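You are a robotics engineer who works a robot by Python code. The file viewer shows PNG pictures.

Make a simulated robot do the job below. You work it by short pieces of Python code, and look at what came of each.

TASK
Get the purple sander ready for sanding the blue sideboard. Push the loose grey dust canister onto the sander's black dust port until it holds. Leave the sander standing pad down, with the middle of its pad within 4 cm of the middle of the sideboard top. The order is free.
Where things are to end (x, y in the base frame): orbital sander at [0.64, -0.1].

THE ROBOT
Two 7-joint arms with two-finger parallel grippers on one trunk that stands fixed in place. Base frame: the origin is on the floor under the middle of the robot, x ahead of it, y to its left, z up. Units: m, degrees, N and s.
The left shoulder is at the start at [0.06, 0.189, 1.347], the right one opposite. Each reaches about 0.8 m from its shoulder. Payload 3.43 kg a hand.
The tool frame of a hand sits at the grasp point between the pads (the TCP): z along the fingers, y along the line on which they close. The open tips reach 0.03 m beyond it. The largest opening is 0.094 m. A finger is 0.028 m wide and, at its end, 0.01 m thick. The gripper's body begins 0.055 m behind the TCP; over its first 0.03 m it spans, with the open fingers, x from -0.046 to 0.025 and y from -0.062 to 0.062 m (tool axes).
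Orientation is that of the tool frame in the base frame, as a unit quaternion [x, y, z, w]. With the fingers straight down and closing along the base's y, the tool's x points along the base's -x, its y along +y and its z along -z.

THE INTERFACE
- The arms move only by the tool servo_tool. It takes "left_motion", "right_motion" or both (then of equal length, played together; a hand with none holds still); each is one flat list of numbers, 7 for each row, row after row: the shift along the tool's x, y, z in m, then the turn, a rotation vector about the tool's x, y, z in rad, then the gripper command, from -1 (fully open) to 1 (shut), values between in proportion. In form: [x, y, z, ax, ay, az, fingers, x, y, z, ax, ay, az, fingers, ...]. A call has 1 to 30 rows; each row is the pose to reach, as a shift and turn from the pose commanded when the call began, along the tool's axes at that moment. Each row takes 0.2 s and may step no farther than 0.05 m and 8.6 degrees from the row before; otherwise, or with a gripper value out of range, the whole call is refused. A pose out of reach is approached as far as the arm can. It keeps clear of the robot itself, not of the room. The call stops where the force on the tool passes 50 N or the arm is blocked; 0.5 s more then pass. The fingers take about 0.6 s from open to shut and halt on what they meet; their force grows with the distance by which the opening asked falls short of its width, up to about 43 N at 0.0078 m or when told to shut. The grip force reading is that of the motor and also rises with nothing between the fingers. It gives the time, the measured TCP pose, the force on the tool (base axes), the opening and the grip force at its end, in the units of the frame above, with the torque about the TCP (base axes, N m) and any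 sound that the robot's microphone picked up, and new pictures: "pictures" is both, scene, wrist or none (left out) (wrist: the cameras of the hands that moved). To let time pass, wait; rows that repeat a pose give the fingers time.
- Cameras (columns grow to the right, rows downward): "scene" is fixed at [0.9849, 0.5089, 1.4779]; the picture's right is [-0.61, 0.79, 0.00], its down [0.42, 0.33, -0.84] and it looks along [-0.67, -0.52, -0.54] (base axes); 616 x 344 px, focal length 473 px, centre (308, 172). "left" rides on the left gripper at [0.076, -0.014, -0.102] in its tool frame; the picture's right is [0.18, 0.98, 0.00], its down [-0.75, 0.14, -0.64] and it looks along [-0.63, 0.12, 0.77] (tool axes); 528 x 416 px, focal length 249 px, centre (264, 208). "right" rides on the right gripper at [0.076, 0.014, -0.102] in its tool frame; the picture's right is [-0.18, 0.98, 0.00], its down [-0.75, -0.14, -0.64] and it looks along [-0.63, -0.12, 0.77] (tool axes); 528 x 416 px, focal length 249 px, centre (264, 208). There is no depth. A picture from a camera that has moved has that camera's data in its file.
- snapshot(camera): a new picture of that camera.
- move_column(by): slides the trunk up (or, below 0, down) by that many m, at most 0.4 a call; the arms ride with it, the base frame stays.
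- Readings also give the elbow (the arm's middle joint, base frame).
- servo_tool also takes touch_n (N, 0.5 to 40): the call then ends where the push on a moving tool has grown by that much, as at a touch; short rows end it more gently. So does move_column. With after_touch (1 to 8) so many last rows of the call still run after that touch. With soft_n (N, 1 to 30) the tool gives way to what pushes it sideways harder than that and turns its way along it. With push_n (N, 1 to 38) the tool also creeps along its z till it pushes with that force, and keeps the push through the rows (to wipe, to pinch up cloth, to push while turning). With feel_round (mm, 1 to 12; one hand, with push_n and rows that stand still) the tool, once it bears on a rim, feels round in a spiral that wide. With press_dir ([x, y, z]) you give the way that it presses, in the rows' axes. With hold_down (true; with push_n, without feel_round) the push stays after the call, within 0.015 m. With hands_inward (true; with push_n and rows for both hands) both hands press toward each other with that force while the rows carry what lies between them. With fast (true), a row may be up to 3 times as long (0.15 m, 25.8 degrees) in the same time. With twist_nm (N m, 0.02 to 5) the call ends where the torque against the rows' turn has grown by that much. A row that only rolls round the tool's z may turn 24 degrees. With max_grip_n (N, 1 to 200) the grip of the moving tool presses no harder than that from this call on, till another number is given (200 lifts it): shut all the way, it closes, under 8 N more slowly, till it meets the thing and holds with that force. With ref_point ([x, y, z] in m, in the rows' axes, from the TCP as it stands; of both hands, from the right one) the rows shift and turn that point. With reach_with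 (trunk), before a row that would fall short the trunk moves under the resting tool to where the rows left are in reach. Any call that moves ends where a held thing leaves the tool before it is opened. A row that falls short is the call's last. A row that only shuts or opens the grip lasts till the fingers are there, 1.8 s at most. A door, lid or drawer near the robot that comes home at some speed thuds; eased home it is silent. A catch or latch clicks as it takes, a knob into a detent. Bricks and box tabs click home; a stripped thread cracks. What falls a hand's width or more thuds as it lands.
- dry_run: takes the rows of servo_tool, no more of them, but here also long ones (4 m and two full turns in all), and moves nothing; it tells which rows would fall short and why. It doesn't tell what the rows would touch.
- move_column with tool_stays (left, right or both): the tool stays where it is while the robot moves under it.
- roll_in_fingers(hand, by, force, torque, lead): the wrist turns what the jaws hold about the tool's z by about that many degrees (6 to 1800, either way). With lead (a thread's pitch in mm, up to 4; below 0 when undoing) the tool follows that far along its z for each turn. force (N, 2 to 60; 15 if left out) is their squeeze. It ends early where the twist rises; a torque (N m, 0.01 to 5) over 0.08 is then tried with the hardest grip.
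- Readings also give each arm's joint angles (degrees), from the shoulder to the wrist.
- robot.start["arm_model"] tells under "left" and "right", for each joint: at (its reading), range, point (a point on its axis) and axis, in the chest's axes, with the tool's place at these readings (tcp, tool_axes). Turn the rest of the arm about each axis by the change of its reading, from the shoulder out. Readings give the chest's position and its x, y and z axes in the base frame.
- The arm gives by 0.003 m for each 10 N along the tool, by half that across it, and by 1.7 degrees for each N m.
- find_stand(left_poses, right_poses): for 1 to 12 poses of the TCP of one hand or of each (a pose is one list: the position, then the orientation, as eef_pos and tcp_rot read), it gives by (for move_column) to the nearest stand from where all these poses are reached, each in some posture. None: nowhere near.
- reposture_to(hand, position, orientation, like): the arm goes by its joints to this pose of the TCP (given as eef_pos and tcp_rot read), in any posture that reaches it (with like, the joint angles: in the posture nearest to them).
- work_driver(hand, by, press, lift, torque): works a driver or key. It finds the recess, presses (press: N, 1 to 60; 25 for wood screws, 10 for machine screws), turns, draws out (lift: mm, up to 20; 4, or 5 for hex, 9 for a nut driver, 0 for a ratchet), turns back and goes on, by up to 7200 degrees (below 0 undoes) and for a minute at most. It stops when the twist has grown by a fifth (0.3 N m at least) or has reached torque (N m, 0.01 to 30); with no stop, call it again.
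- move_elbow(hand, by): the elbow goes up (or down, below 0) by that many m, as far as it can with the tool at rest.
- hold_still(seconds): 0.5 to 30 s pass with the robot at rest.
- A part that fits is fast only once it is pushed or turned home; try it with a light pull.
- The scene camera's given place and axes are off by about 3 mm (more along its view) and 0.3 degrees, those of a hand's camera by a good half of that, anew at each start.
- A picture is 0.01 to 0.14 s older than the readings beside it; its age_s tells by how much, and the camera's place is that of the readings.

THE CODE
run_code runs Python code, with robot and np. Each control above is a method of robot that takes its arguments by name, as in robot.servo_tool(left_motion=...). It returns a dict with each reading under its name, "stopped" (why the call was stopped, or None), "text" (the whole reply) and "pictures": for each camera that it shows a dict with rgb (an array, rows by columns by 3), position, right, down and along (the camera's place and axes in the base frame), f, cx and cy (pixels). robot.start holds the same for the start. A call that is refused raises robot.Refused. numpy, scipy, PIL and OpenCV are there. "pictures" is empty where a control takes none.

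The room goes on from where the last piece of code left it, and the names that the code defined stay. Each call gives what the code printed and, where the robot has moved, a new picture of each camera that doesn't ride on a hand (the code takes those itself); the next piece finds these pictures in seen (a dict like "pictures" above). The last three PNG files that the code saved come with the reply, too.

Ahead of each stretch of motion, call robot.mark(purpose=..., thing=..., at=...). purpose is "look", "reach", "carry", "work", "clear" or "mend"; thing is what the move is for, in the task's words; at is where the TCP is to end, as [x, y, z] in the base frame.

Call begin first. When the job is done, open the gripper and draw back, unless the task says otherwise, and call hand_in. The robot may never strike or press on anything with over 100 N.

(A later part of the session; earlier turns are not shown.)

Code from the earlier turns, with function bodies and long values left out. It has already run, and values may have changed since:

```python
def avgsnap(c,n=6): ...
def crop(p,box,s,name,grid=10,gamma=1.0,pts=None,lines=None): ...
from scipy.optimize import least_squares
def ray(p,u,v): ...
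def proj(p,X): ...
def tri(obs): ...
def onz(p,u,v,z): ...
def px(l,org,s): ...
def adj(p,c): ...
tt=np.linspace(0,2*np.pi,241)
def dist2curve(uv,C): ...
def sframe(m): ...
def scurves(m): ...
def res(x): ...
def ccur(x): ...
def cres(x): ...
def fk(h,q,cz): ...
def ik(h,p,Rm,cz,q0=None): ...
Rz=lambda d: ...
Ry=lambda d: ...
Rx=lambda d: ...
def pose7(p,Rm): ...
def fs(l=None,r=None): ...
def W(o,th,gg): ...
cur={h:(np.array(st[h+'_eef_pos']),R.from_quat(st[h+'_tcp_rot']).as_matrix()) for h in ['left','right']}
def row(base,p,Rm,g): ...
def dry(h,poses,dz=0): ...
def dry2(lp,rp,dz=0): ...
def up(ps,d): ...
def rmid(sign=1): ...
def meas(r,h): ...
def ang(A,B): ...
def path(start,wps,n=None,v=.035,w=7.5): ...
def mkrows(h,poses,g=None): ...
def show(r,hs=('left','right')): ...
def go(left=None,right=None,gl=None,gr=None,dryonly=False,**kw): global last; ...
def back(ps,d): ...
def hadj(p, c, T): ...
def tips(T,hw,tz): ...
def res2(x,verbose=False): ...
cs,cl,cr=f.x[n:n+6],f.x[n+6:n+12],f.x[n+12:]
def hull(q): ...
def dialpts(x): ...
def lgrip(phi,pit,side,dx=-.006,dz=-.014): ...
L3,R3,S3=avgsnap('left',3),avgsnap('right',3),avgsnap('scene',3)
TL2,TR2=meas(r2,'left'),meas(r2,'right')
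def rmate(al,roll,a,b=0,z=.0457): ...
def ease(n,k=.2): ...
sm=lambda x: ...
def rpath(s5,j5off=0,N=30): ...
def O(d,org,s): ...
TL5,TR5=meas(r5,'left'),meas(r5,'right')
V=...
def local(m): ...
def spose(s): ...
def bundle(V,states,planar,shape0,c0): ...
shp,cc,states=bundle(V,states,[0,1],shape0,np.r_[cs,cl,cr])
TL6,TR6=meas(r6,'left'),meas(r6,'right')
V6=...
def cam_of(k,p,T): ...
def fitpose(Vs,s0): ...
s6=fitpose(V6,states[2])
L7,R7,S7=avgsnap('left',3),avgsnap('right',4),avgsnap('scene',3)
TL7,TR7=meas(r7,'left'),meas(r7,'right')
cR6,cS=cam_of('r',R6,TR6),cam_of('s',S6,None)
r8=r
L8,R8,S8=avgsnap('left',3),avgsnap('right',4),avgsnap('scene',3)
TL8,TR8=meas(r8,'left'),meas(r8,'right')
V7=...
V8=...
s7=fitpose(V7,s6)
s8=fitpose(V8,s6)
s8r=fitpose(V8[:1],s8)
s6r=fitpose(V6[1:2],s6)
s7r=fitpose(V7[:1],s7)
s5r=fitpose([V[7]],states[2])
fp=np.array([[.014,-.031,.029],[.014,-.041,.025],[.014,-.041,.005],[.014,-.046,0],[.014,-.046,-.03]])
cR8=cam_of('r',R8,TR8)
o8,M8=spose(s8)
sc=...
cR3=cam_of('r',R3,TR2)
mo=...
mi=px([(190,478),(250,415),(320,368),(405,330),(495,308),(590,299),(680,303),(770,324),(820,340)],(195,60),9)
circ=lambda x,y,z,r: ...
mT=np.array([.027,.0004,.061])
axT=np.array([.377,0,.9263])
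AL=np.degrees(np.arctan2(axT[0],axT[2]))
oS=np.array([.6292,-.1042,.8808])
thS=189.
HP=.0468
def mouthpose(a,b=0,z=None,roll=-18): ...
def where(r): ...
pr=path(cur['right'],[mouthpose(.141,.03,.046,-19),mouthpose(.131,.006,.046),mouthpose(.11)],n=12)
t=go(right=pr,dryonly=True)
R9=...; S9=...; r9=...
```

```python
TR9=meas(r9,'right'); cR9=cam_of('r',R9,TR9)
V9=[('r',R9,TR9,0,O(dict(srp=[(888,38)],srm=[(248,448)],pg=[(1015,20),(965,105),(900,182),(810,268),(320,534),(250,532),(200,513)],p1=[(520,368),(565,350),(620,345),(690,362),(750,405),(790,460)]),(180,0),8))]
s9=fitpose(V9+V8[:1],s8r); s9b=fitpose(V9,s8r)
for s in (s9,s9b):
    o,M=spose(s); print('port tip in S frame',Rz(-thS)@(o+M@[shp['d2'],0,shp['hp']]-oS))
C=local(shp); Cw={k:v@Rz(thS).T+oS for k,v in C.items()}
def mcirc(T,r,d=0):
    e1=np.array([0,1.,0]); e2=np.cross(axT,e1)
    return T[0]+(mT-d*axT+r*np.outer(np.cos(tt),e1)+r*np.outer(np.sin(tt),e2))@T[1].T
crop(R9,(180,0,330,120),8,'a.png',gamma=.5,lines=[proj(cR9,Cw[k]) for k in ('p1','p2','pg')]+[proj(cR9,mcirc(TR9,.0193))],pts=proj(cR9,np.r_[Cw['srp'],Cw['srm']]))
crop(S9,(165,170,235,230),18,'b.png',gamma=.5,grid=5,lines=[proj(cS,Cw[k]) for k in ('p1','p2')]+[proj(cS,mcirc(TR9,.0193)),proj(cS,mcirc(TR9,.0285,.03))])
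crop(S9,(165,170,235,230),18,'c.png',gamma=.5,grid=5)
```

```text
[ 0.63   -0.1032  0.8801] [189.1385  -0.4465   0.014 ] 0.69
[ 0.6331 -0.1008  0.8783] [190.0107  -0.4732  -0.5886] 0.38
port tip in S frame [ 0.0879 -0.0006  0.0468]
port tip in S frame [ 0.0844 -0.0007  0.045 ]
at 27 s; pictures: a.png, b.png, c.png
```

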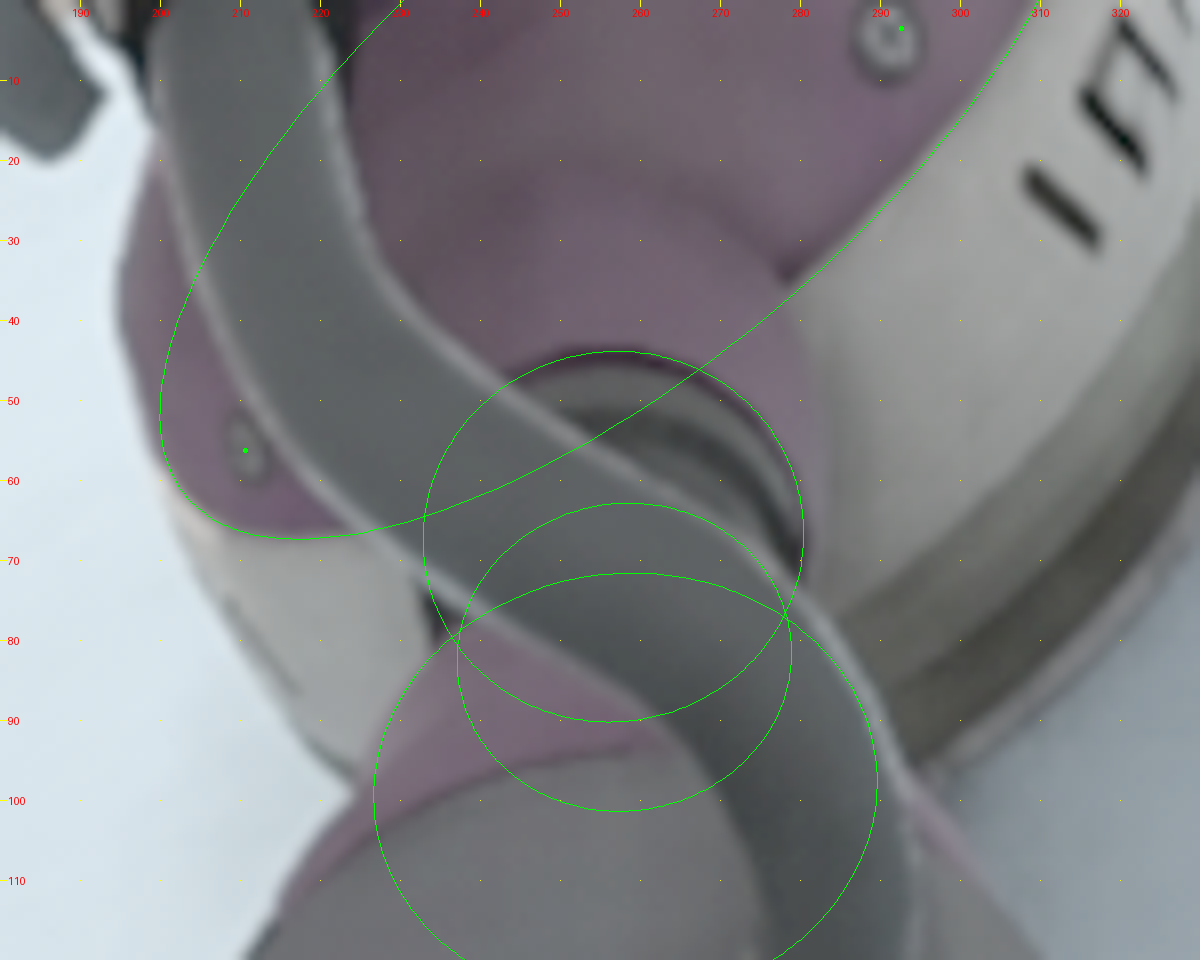

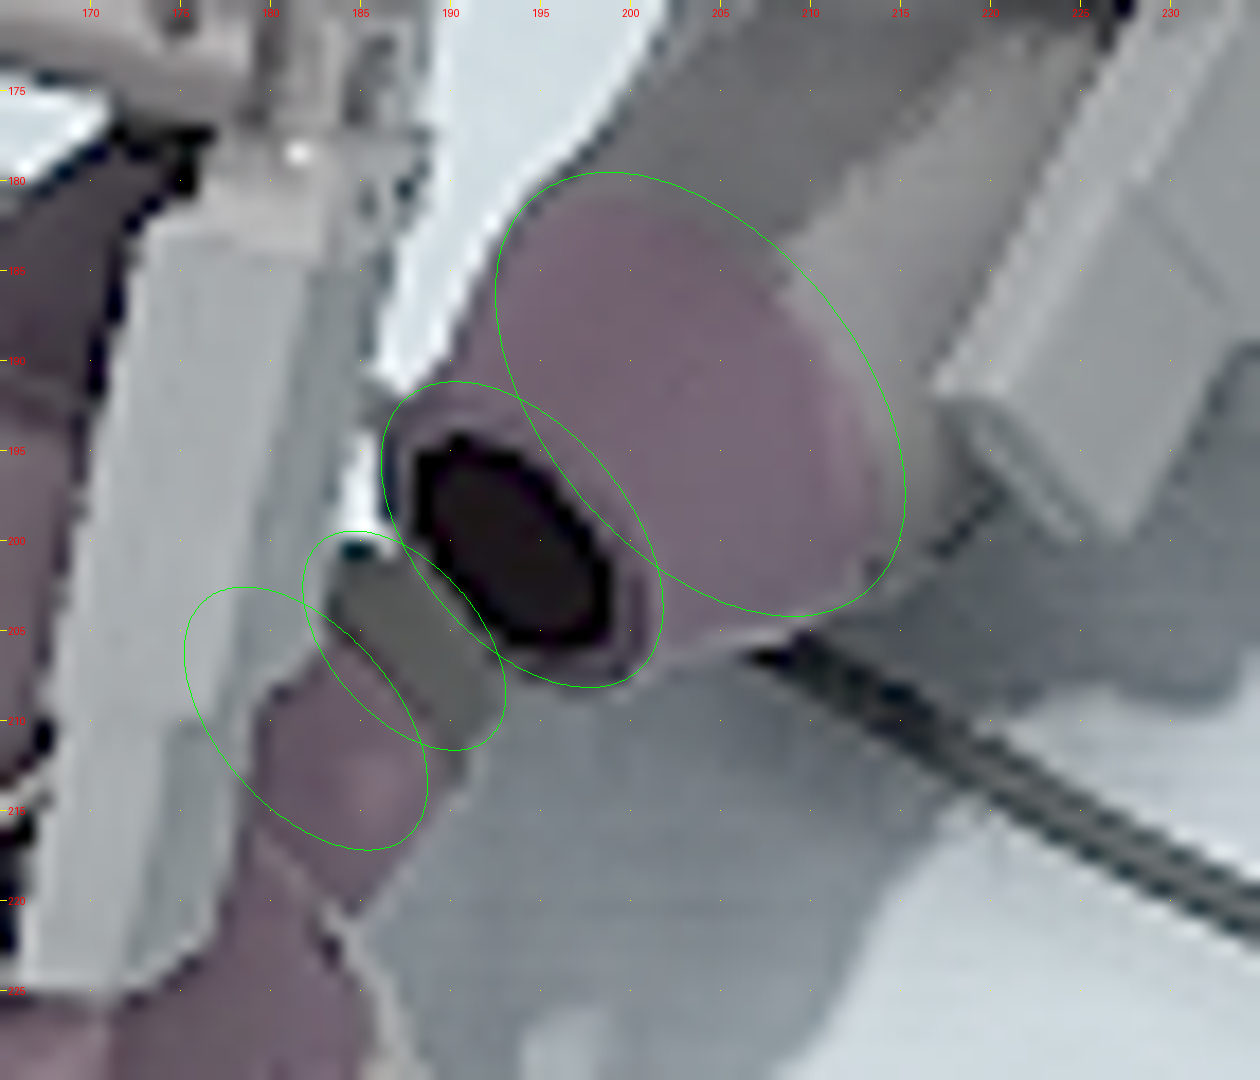

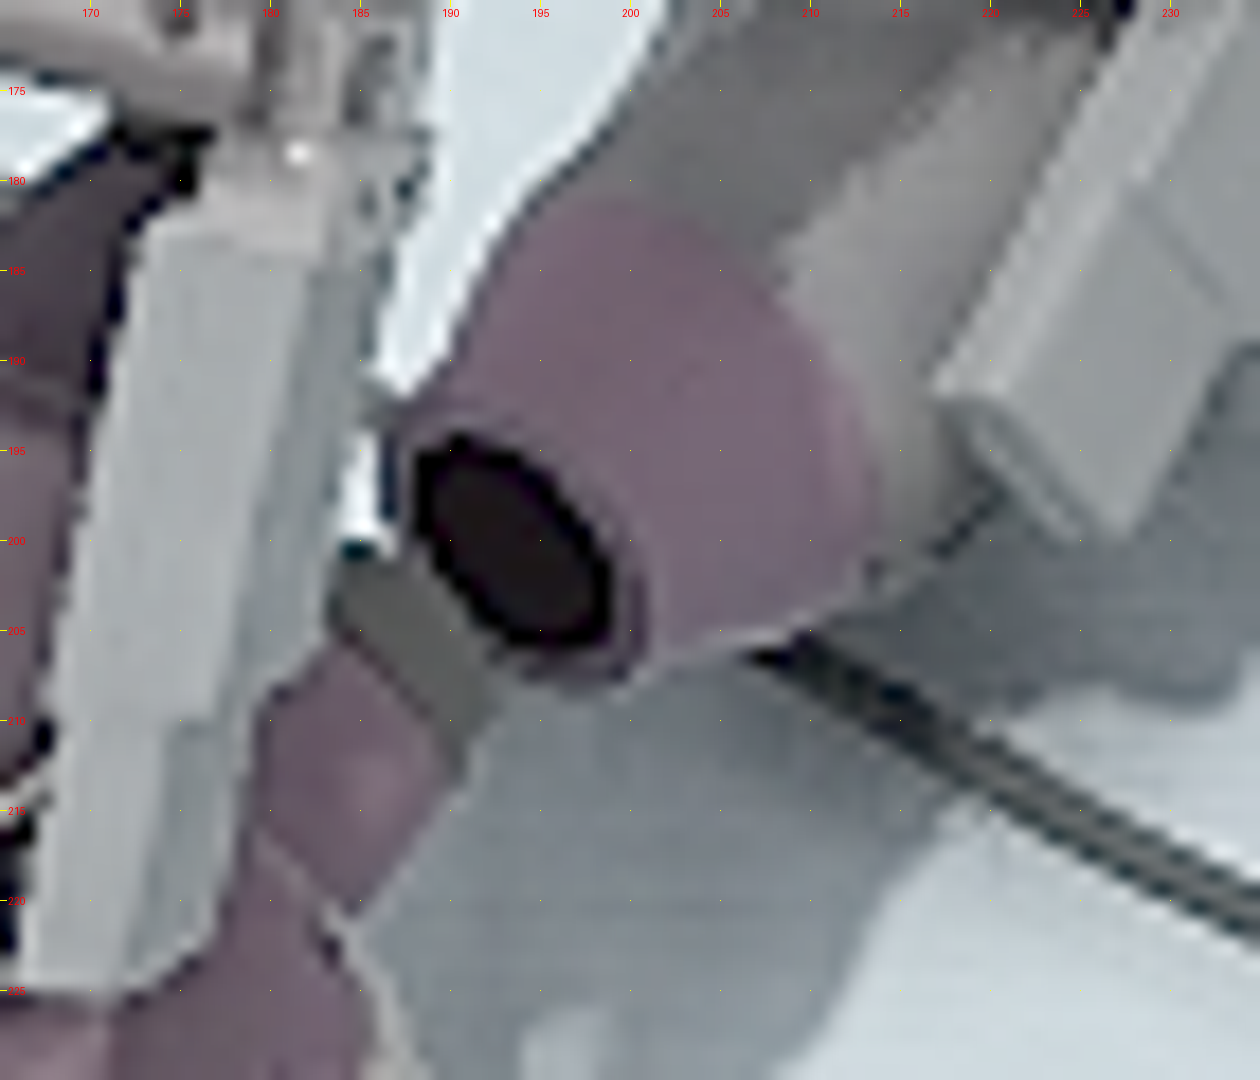

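```python
cur['right']=TR9
robot.mark(purpose='work',thing='grey dust canister',at=[float(v) for v in mouthpose(.076)[0]])
ZM=.0461; BM=-.0003
pr=[mouthpose(.105,BM,.0472),mouthpose(.1005,BM,.0463),mouthpose(.096,BM,ZM)]+[mouthpose(a,BM,ZM) for a in np.arange(.093,.072,-.002)]
r=go(right=pr,touch_n=6); r10=r; where(r)
L10,R10,S10=avgsnap('left',3),avgsnap('right',4),avgsnap('scene',3)
crop(R10,(180,0,330,160),7,'a.png',gamma=.5); crop(S10,(165,150,255,230),14,'b.png',gamma=.5,grid=5); crop(L10,(300,0,528,150),5,'c.png',gamma=.6,grid=20)
```

```text
t 29.7 stopped stopped in row 10 (right hand): the force on the tool changed by as much as was asked; the commanded pose now lies on the row's line, as far along as the tool got chest [0.0037, -0.0015, 1.228]
left [ 0.6261 -0.1021  0.9959] err [0.0011 0.0001 0.008 ] 0.78 F [2.1, -1.2, -7.8] T [-0.05, -0.03, 0.03] w 0.0778 42.5 [-33.7, 73.2, -4.4, 55.5, -33.7, 38.3, 88.8]
right [ 0.4775 -0.1268  0.922 ] err [0. 0. 0.] 0.0 F [-2.8, -0.9, -1.5] T [-0.03, -0.02, -0.05] w 0.061 42.9 [-2.6, 39.5, 67.6, 82.9, -12.8, -78.9, -163.0]
  > right joints allow a turn about the tool's z of: [330.0, -10.0]
  > stopped in row 10 (right hand): the force on the tool changed by as much as was asked; the commanded pose now lies on the row's line, as far along as the tool got
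mouth [ 0.0867 -0.0003  0.0432] axis [-1.0001  0.0017  0.0033] F [ 2.9  0.5 -1.5] left [ 0.0027 -0.0026  0.1151] [-1.9  1.5 -7.8]
at 30 s; pictures: scene, a.png, b.png, c.png
```

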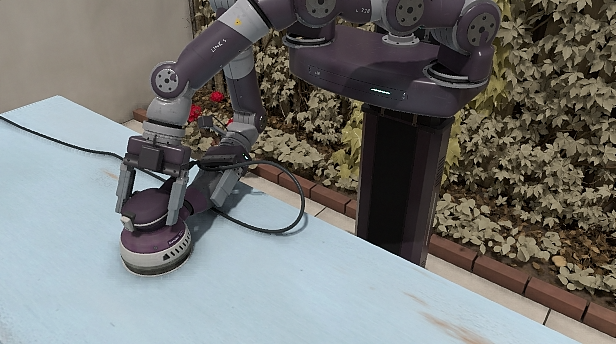

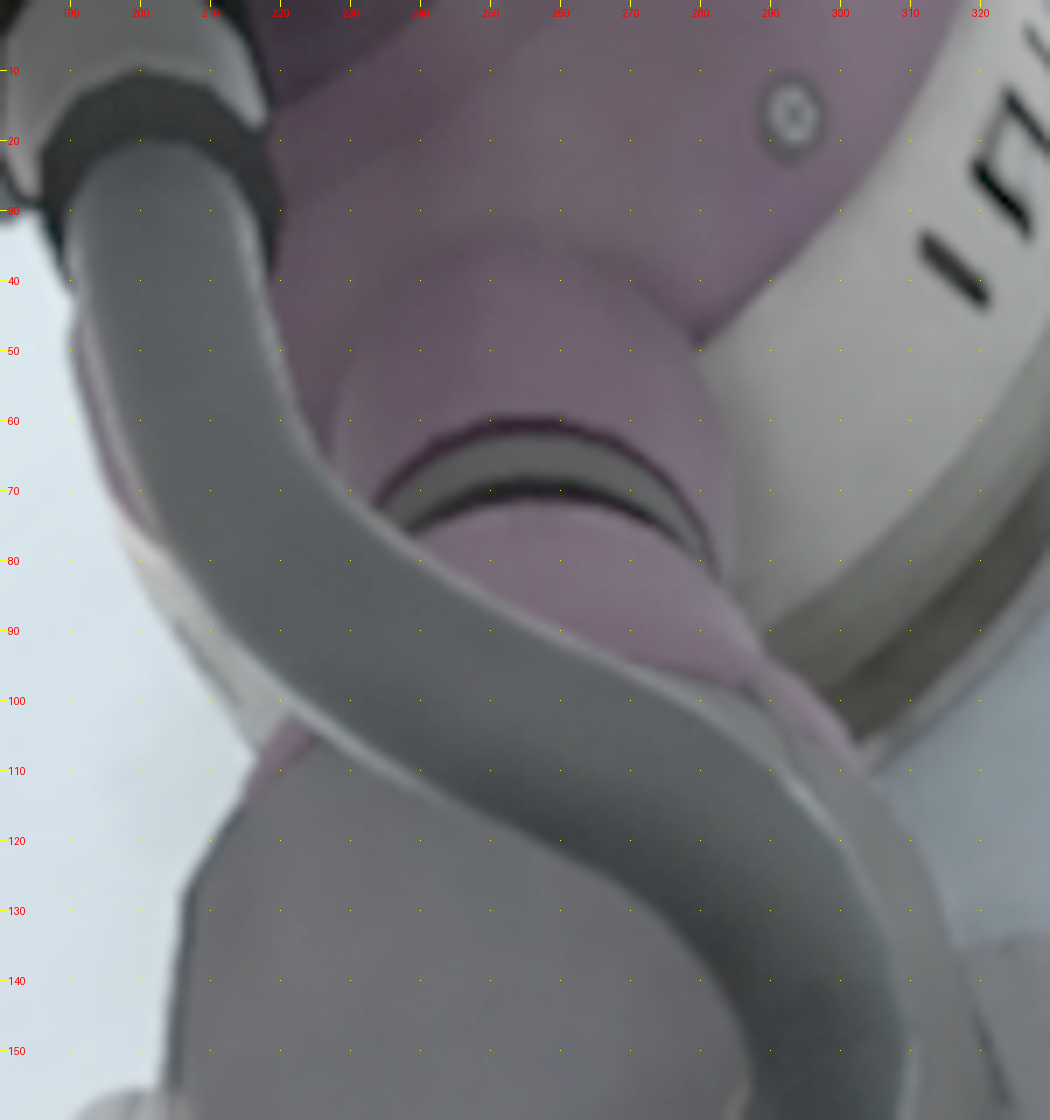

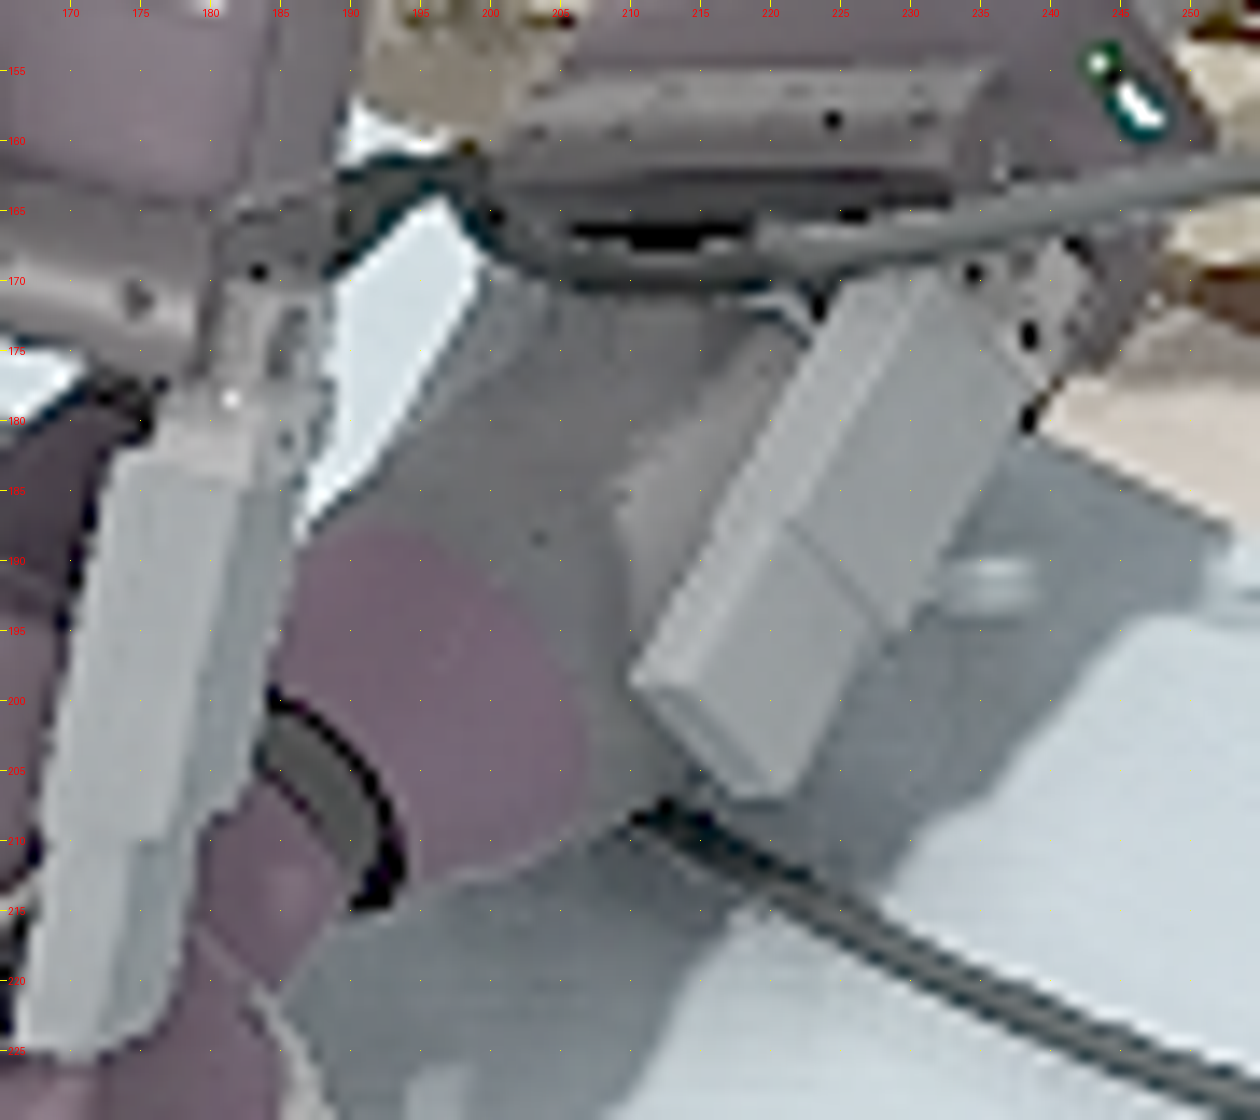

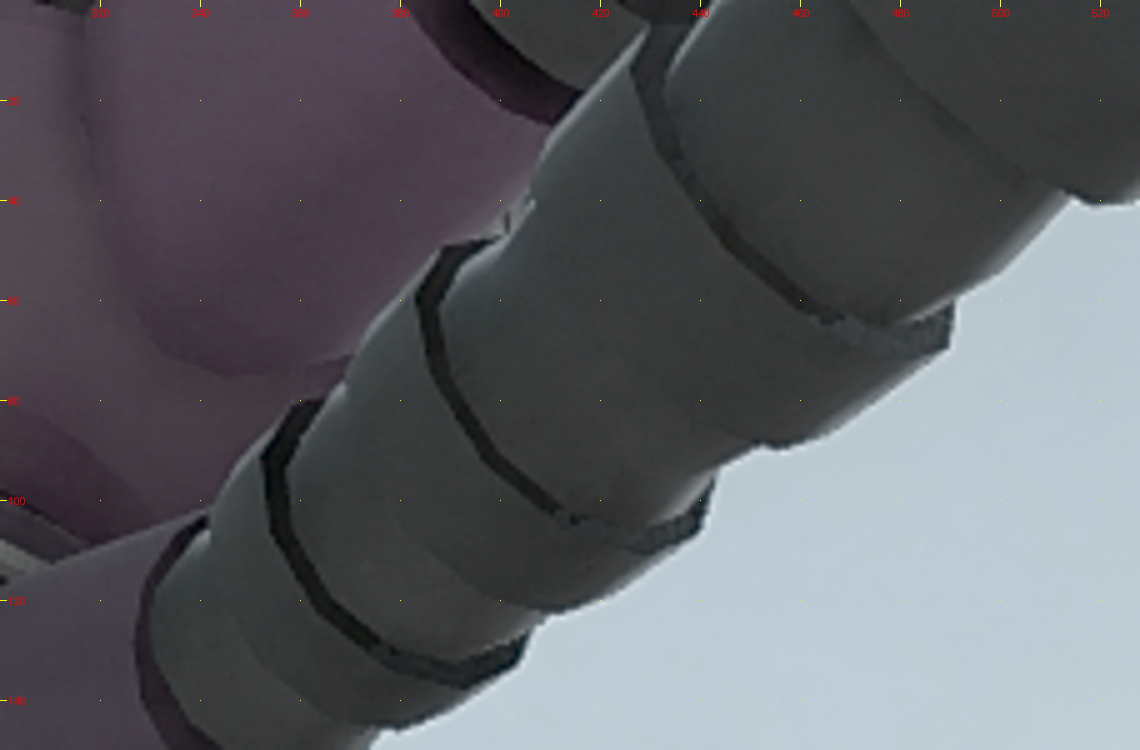

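```python
TR10=meas(r10,'right'); TL10=meas(r10,'left'); cR10=cam_of('r',R10,TR10)
V10=[('r',R10,TR10,0,O(dict(srp=[(792,115)],pg=[(945,30),(900,120),(840,205),(770,280),(715,335)],p1=[(375,500),(420,450),(470,424),(530,415),(590,425),(650,460),(695,515),(718,570)]),(180,0),7))]
def fittrans(Vs):
    C=local(shp)
    def rs(d):
        o=oS+Rz(thS)@d; r=[]
        for k,p,T,si,ob in Vs:
            cam=cam_of(k,p,T)
            for nm,uv in ob.items():
                q=proj(cam,C[nm]@Rz(thS).T+o); r+=list(((q-uv).ravel() if len(q)==1 else dist2curve(uv,q))/.6)
        return np.array(r)
    f=least_squares(rs,np.zeros(3),x_scale=.01); print(f.x,np.sqrt(np.mean(f.fun**2)).round(2))
fittrans(V8[:1]);fittrans(V9);fittrans(V10)
for T,uv in [(TR9,(216.9,191.8)),(TR10,(210,198.8))]: print(proj(cS,T[0]+T[1]@[.0135,-.0305,.029])[0]-uv)
crop(S10,(165,170,235,230),18,'b.png',gamma=.5,grid=5,lines=[proj(cS,Cw[k]) for k in ('p1','p2')]+[proj(cS,mcirc(TR10,.0193)),proj(cS,mcirc(TR10,.0285,.03))])
crop(R10,(180,0,330,120),8,'a.png',gamma=.5,lines=[proj(cR10,Cw[k]) for k in ('p1','p2','pg')]+[proj(cR10,mcirc(TR10,.0193))],pts=proj(cR10,np.r_[Cw['srp'],Cw['srm']]))
print(r10['text'])
```

```text
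[-0.0015 -0.0009 -0.0003] 0.61
[-0.0032 -0.0009 -0.0012] 0.8
[-0.0037 -0.0013 -0.0025] 0.89
[-0.278  -0.6434]
[0.0147 0.2737]
time: 29.7
left_eef_pos: [0.6261, -0.1021, 0.9959]
left_tcp_rot: [-0.263, 0.93, -0.024, 0.255]
left_ft_force: [2.1, -1.2, -7.8]
left_ft_torque: [-0.05, -0.03, 0.03]
left_width: 0.0778
left_gripper_force: 42.5
left_joint angles: [-33.7, 73.2, -4.4, 55.5, -33.7, 38.3, 88.8]
left_elbow: [0.3186, 0.0168, 1.2967]
right_eef_pos: [0.4775, -0.1268, 0.922]
right_tcp_rot: [0.823, -0.023, 0.541, -0.172]
right_ft_force: [-2.8, -0.9, -1.5]
right_ft_torque: [-0.03, -0.02, -0.05]
right_width: 0.061
right_gripper_force: 42.9
right_joint angles: [-2.6, 39.5, 67.6, 82.9, -12.8, -78.9, -163.0]
right_elbow: [0.3028, -0.176, 1.2727]
right joints allow a turn about the tool's z of: [330.0, -10.0]
trunk travel left (down, up): [-0.8, 0.19]
chest position: [0.0037, -0.0015, 1.228]
chest axes: [[1.0, 0.0001, -0.003], [0.0, 1.0, 0.0011], [0.003, -0.0011, 1.0]]
stopped in row 10 (right hand): the force on the tool changed by as much as was asked; the commanded pose now lies on the row's line, as far along as the tool got
at 30 s; pictures: b.png, a.png
```

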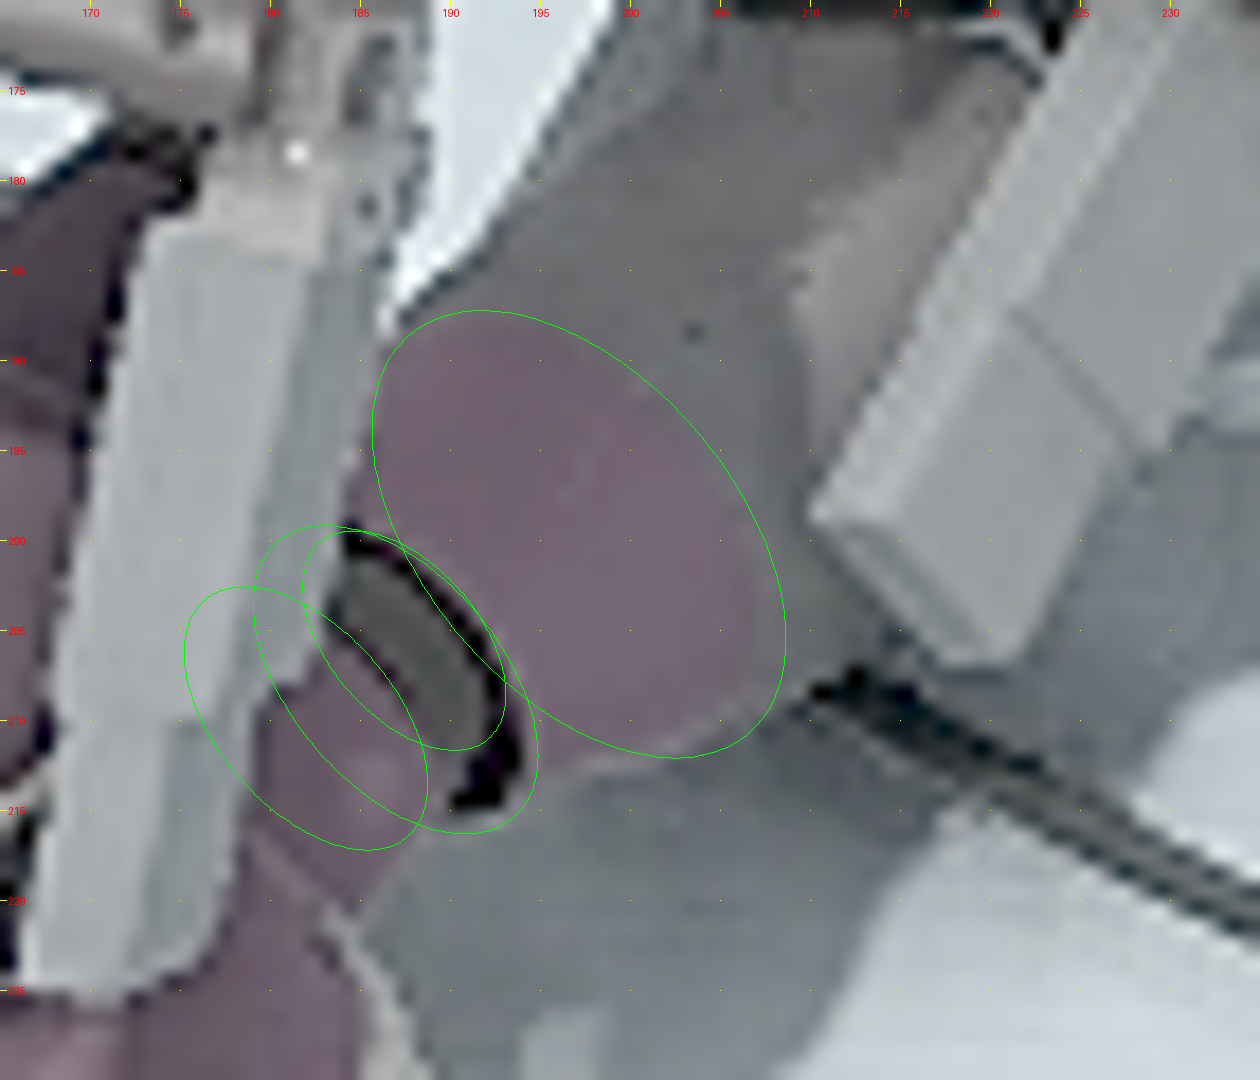

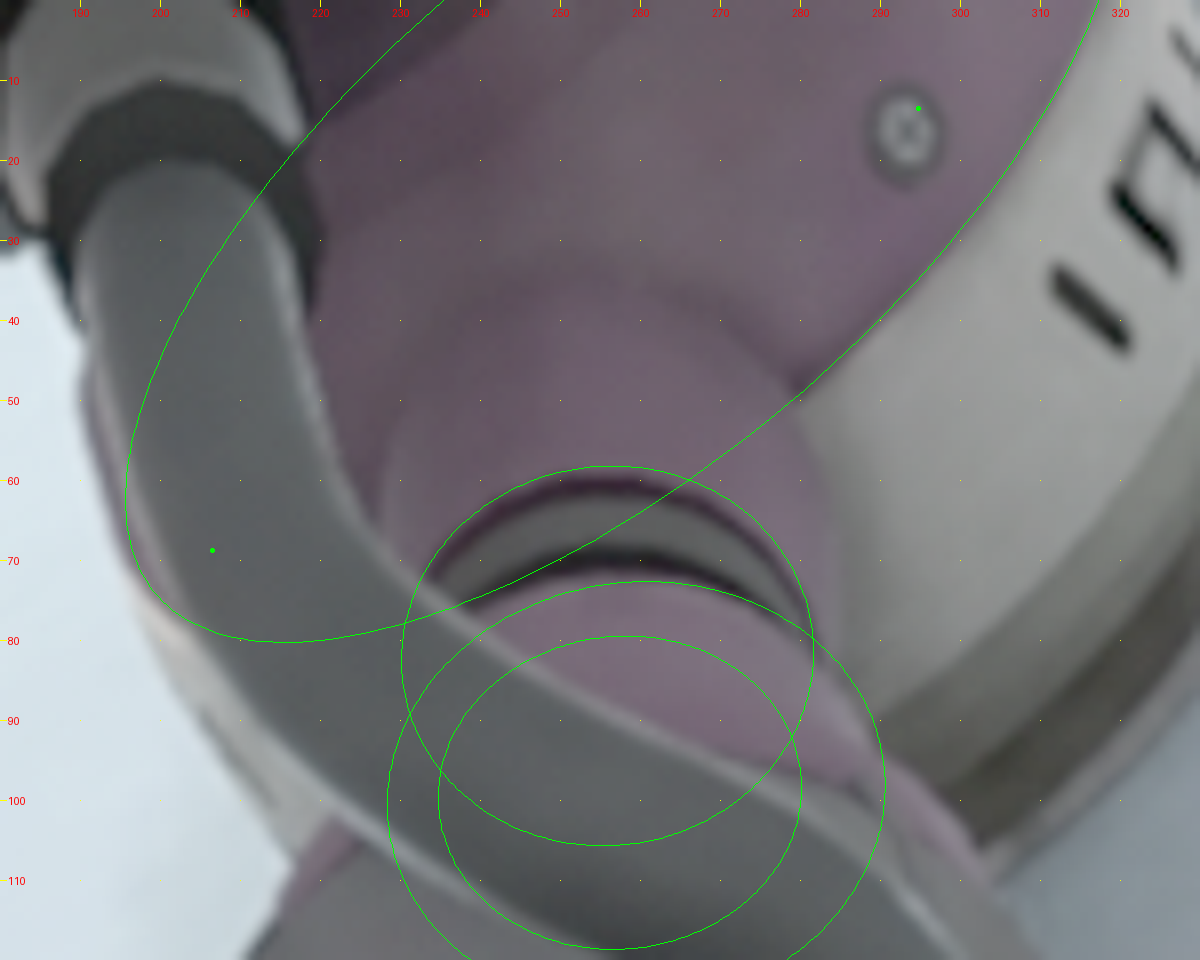

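```python
cur['left']=TL10
robot.mark(purpose='work',thing='purple sander',at=[float(v) for v in TL10[0]])
r=go([cur['left']]*4,push_n=8,hold_down=True,press_dir=[float(v) for v in TL10[1].T@[0,0,-1]]); where(r)
robot.mark(purpose='work',thing='grey dust canister',at=[float(v) for v in mouthpose(.076)[0]])
r=go(right=[cur['right']]*5,push_n=25,feel_round=3,press_dir=[float(v) for v in axT]); r11=r; where(r)
for h in cur: cur[h]=meas(r,h)
L11,R11,S11=avgsnap('left',3),avgsnap('right',4),avgsnap('scene',3)
crop(R11,(150,0,370,260),5,'a.png',gamma=.5); crop(S11,(115,150,255,280),9,'b.png',gamma=.5,grid=10); crop(L11,(160,0,528,250),4,'c.png',gamma=.6,grid=20)
```

```text
t 30.6 stopped None chest [0.0032, -0.0011, 1.2283]
left [ 0.626  -0.1021  0.9958] err [-0.0001  0.     -0.0001] 0.11 F [-0.3, 0.0, -0.3] T [0.04, 0.01, 0.04] w 0.0778 42.6 [-33.7, 73.4, -4.4, 55.3, -33.8, 38.3, 88.8]
right [ 0.4769 -0.1265  0.9241] err [-0.0006  0.0003  0.0021] 0.16 F [-1.1, -0.3, -1.0] T [-0.02, -0.02, 0.02] w 0.061 42.5 [-2.6, 39.5, 67.5, 82.8, -12.8, -78.9, -163.0]
  > left joints allow a turn about the tool's z of: [260.0, -80.0]
mouth [ 0.0872 -0.0008  0.0452] axis [-1.0001  0.0003  0.002 ] F [ 1.1  0.1 -1. ] left [ 0.0028 -0.0026  0.115 ] [ 0.3 -0.  -0.3]
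t 33.6 stopped stopped in row 5 (right hand): it sank and bears again, or is held from two sides; the commanded pose is now the measured one chest [0.004, -0.001, 1.2282]
left [ 0.6284 -0.102   0.9964] err [0.0023 0.0001 0.0005] 0.67 F [9.1, 2.8, -2.2] T [0.13, -0.27, -0.12] w 0.0778 42.8 [-33.5, 73.3, -4.4, 55.2, -34.2, 37.8, 89.1]
right [ 0.4868 -0.1264  0.9261] err [0. 0. 0.] 0.0 F [-5.0, -1.0, 0.0] T [-0.02, -0.16, 0.04] w 0.061 42.7 [-2.2, 38.9, 66.0, 82.8, -13.7, -75.5, -163.0]
  > right joints allow a turn about the tool's z of: [330.0, -10.0]
  > the right tool went since the first touch: [0.0065, -0.0006, 0.0013]
  > heard: snap
  > stopped in row 5 (right hand): it sank and bears again, or is held from two sides; the commanded pose is now the measured one
mouth [0.0774 0.0002 0.0459] axis [-0.9999 -0.0071 -0.0176] F [5.1 0.2 0. ] left [ 0.0004 -0.0023  0.1156] [-9.4 -1.3 -2.2]
at 34 s; pictures: scene, a.png, b.png, c.png
```

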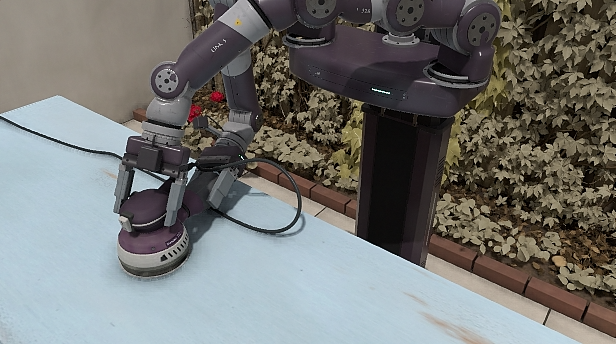

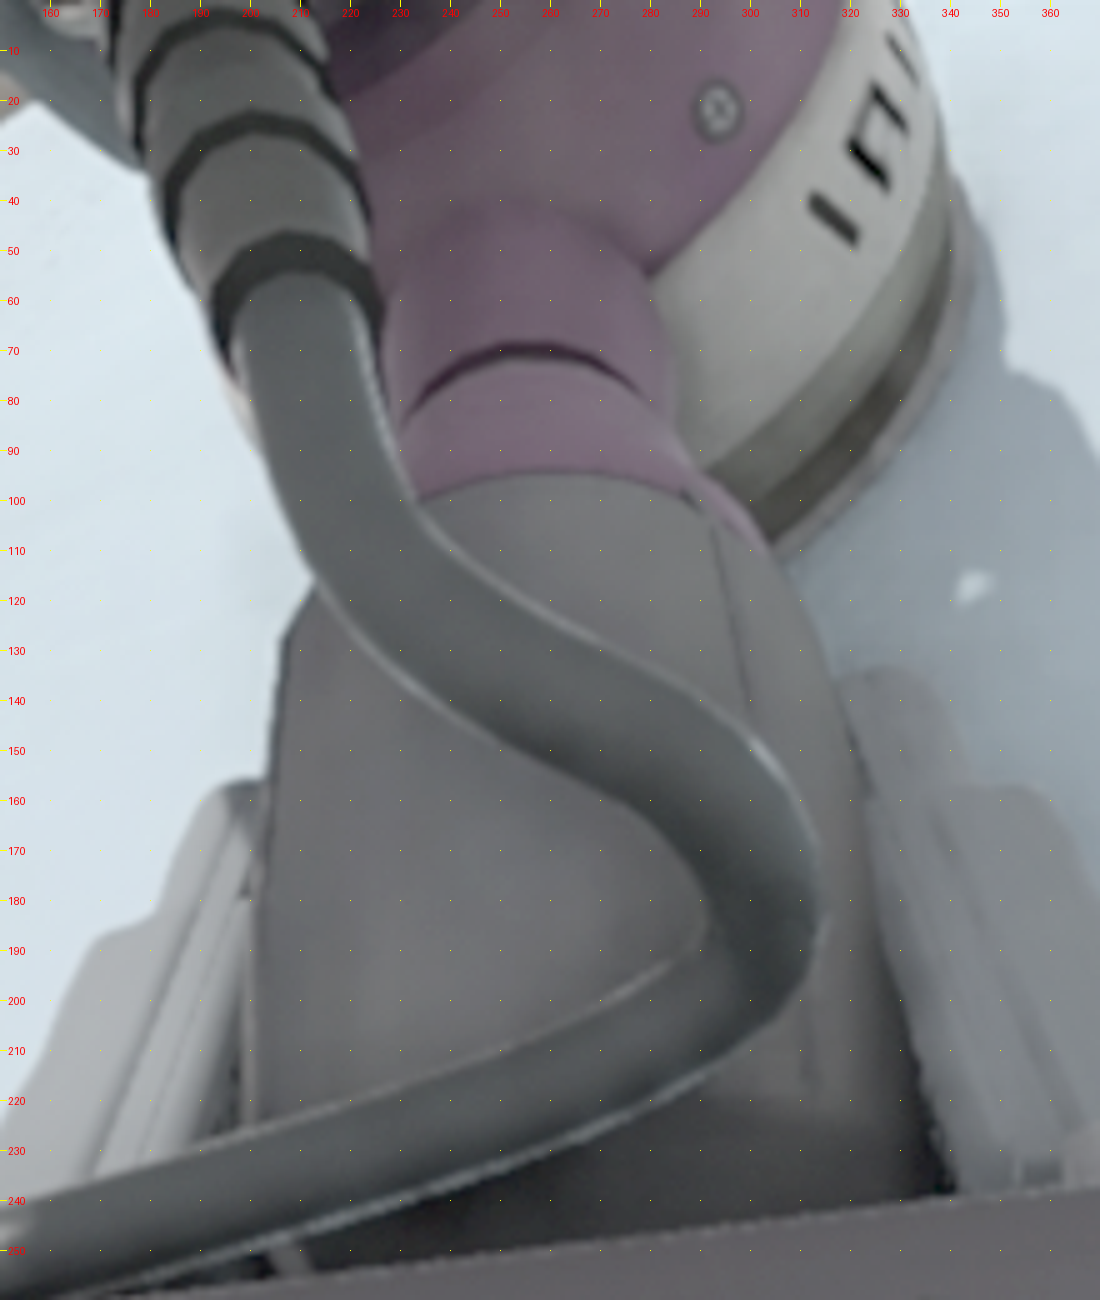

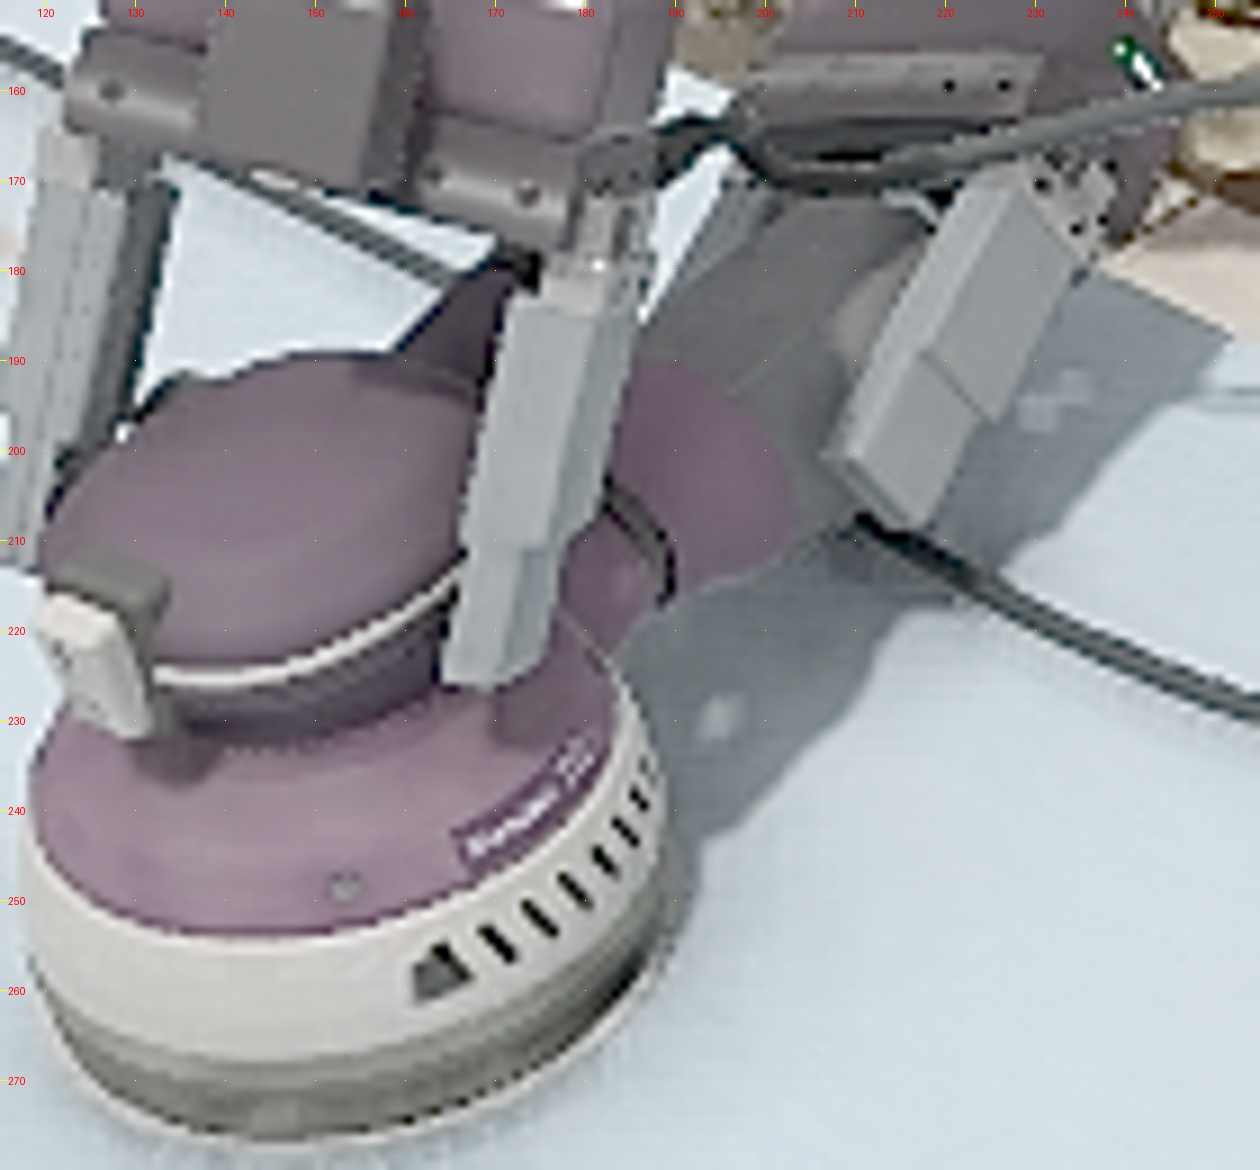

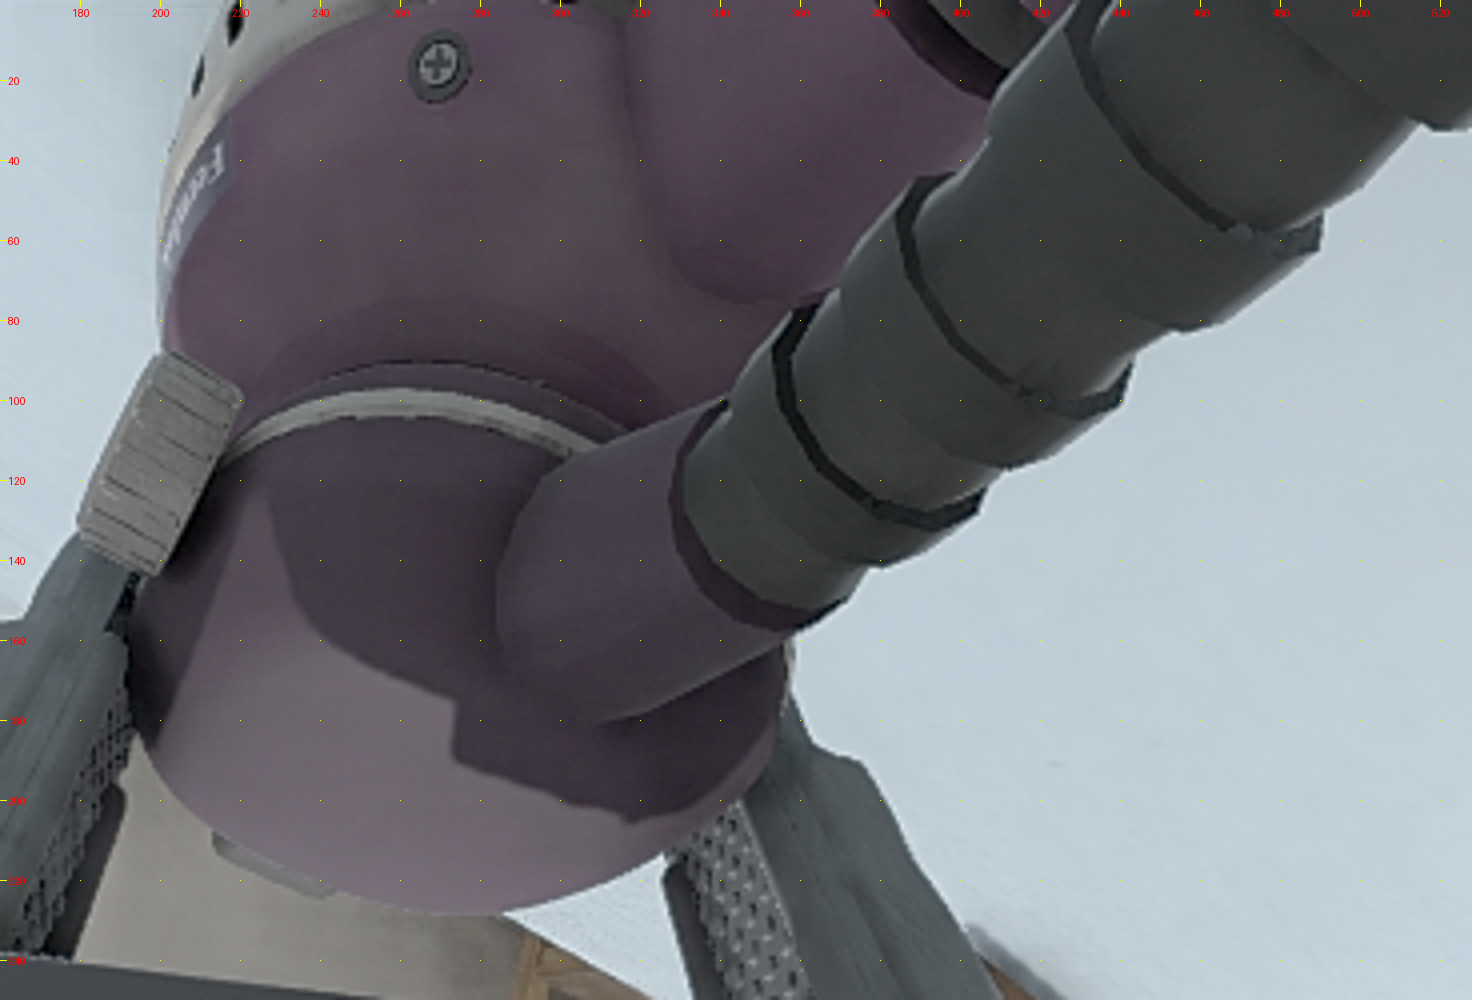

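```python
aW=Rz(thS)[:,0]; T0=cur['right']
robot.mark(purpose='work',thing='grey dust canister',at=[float(v) for v in T0[0]+aW*.0055])
r=go(right=[(T0[0]+aW*d,T0[1]) for d in (.0015,.003,.0043,.0055)]); r12=r; where(r)
R12_,S12=avgsnap('right',4),avgsnap('scene',3)
crop(R12_,(150,0,370,260),5,'a.png',gamma=.5); crop(S12,(115,150,255,280),9,'b.png',gamma=.5,grid=10)
```

```text
t 34.6 stopped None chest [0.0038, -0.0007, 1.2276]
left [ 0.6265 -0.1014  0.9966] err [-0.0019  0.0006  0.0002] 0.52 F [1.7, 1.8, -2.8] T [0.06, -0.07, -0.19] w 0.0778 42.3 [-33.6, 73.0, -4.3, 55.7, -33.8, 37.9, 88.8]
right [ 0.4844 -0.1253  0.9269] err [0.003  0.002  0.0008] 0.41 F [4.5, -0.8, 0.0] T [-0.03, 0.09, 0.03] w 0.061 42.2 [-2.1, 38.4, 66.3, 83.4, -13.8, -75.6, -162.9]
  > right joints allow a turn about the tool's z of: [330.0, -10.0]
mouth [ 0.0796 -0.0014  0.0462] axis [-0.9997 -0.0082 -0.0247] F [-4.3  1.5  0. ] left [ 0.0022 -0.0032  0.1158] [-2.  -1.5 -2.8]
at 35 s; pictures: scene, a.png, b.png
```

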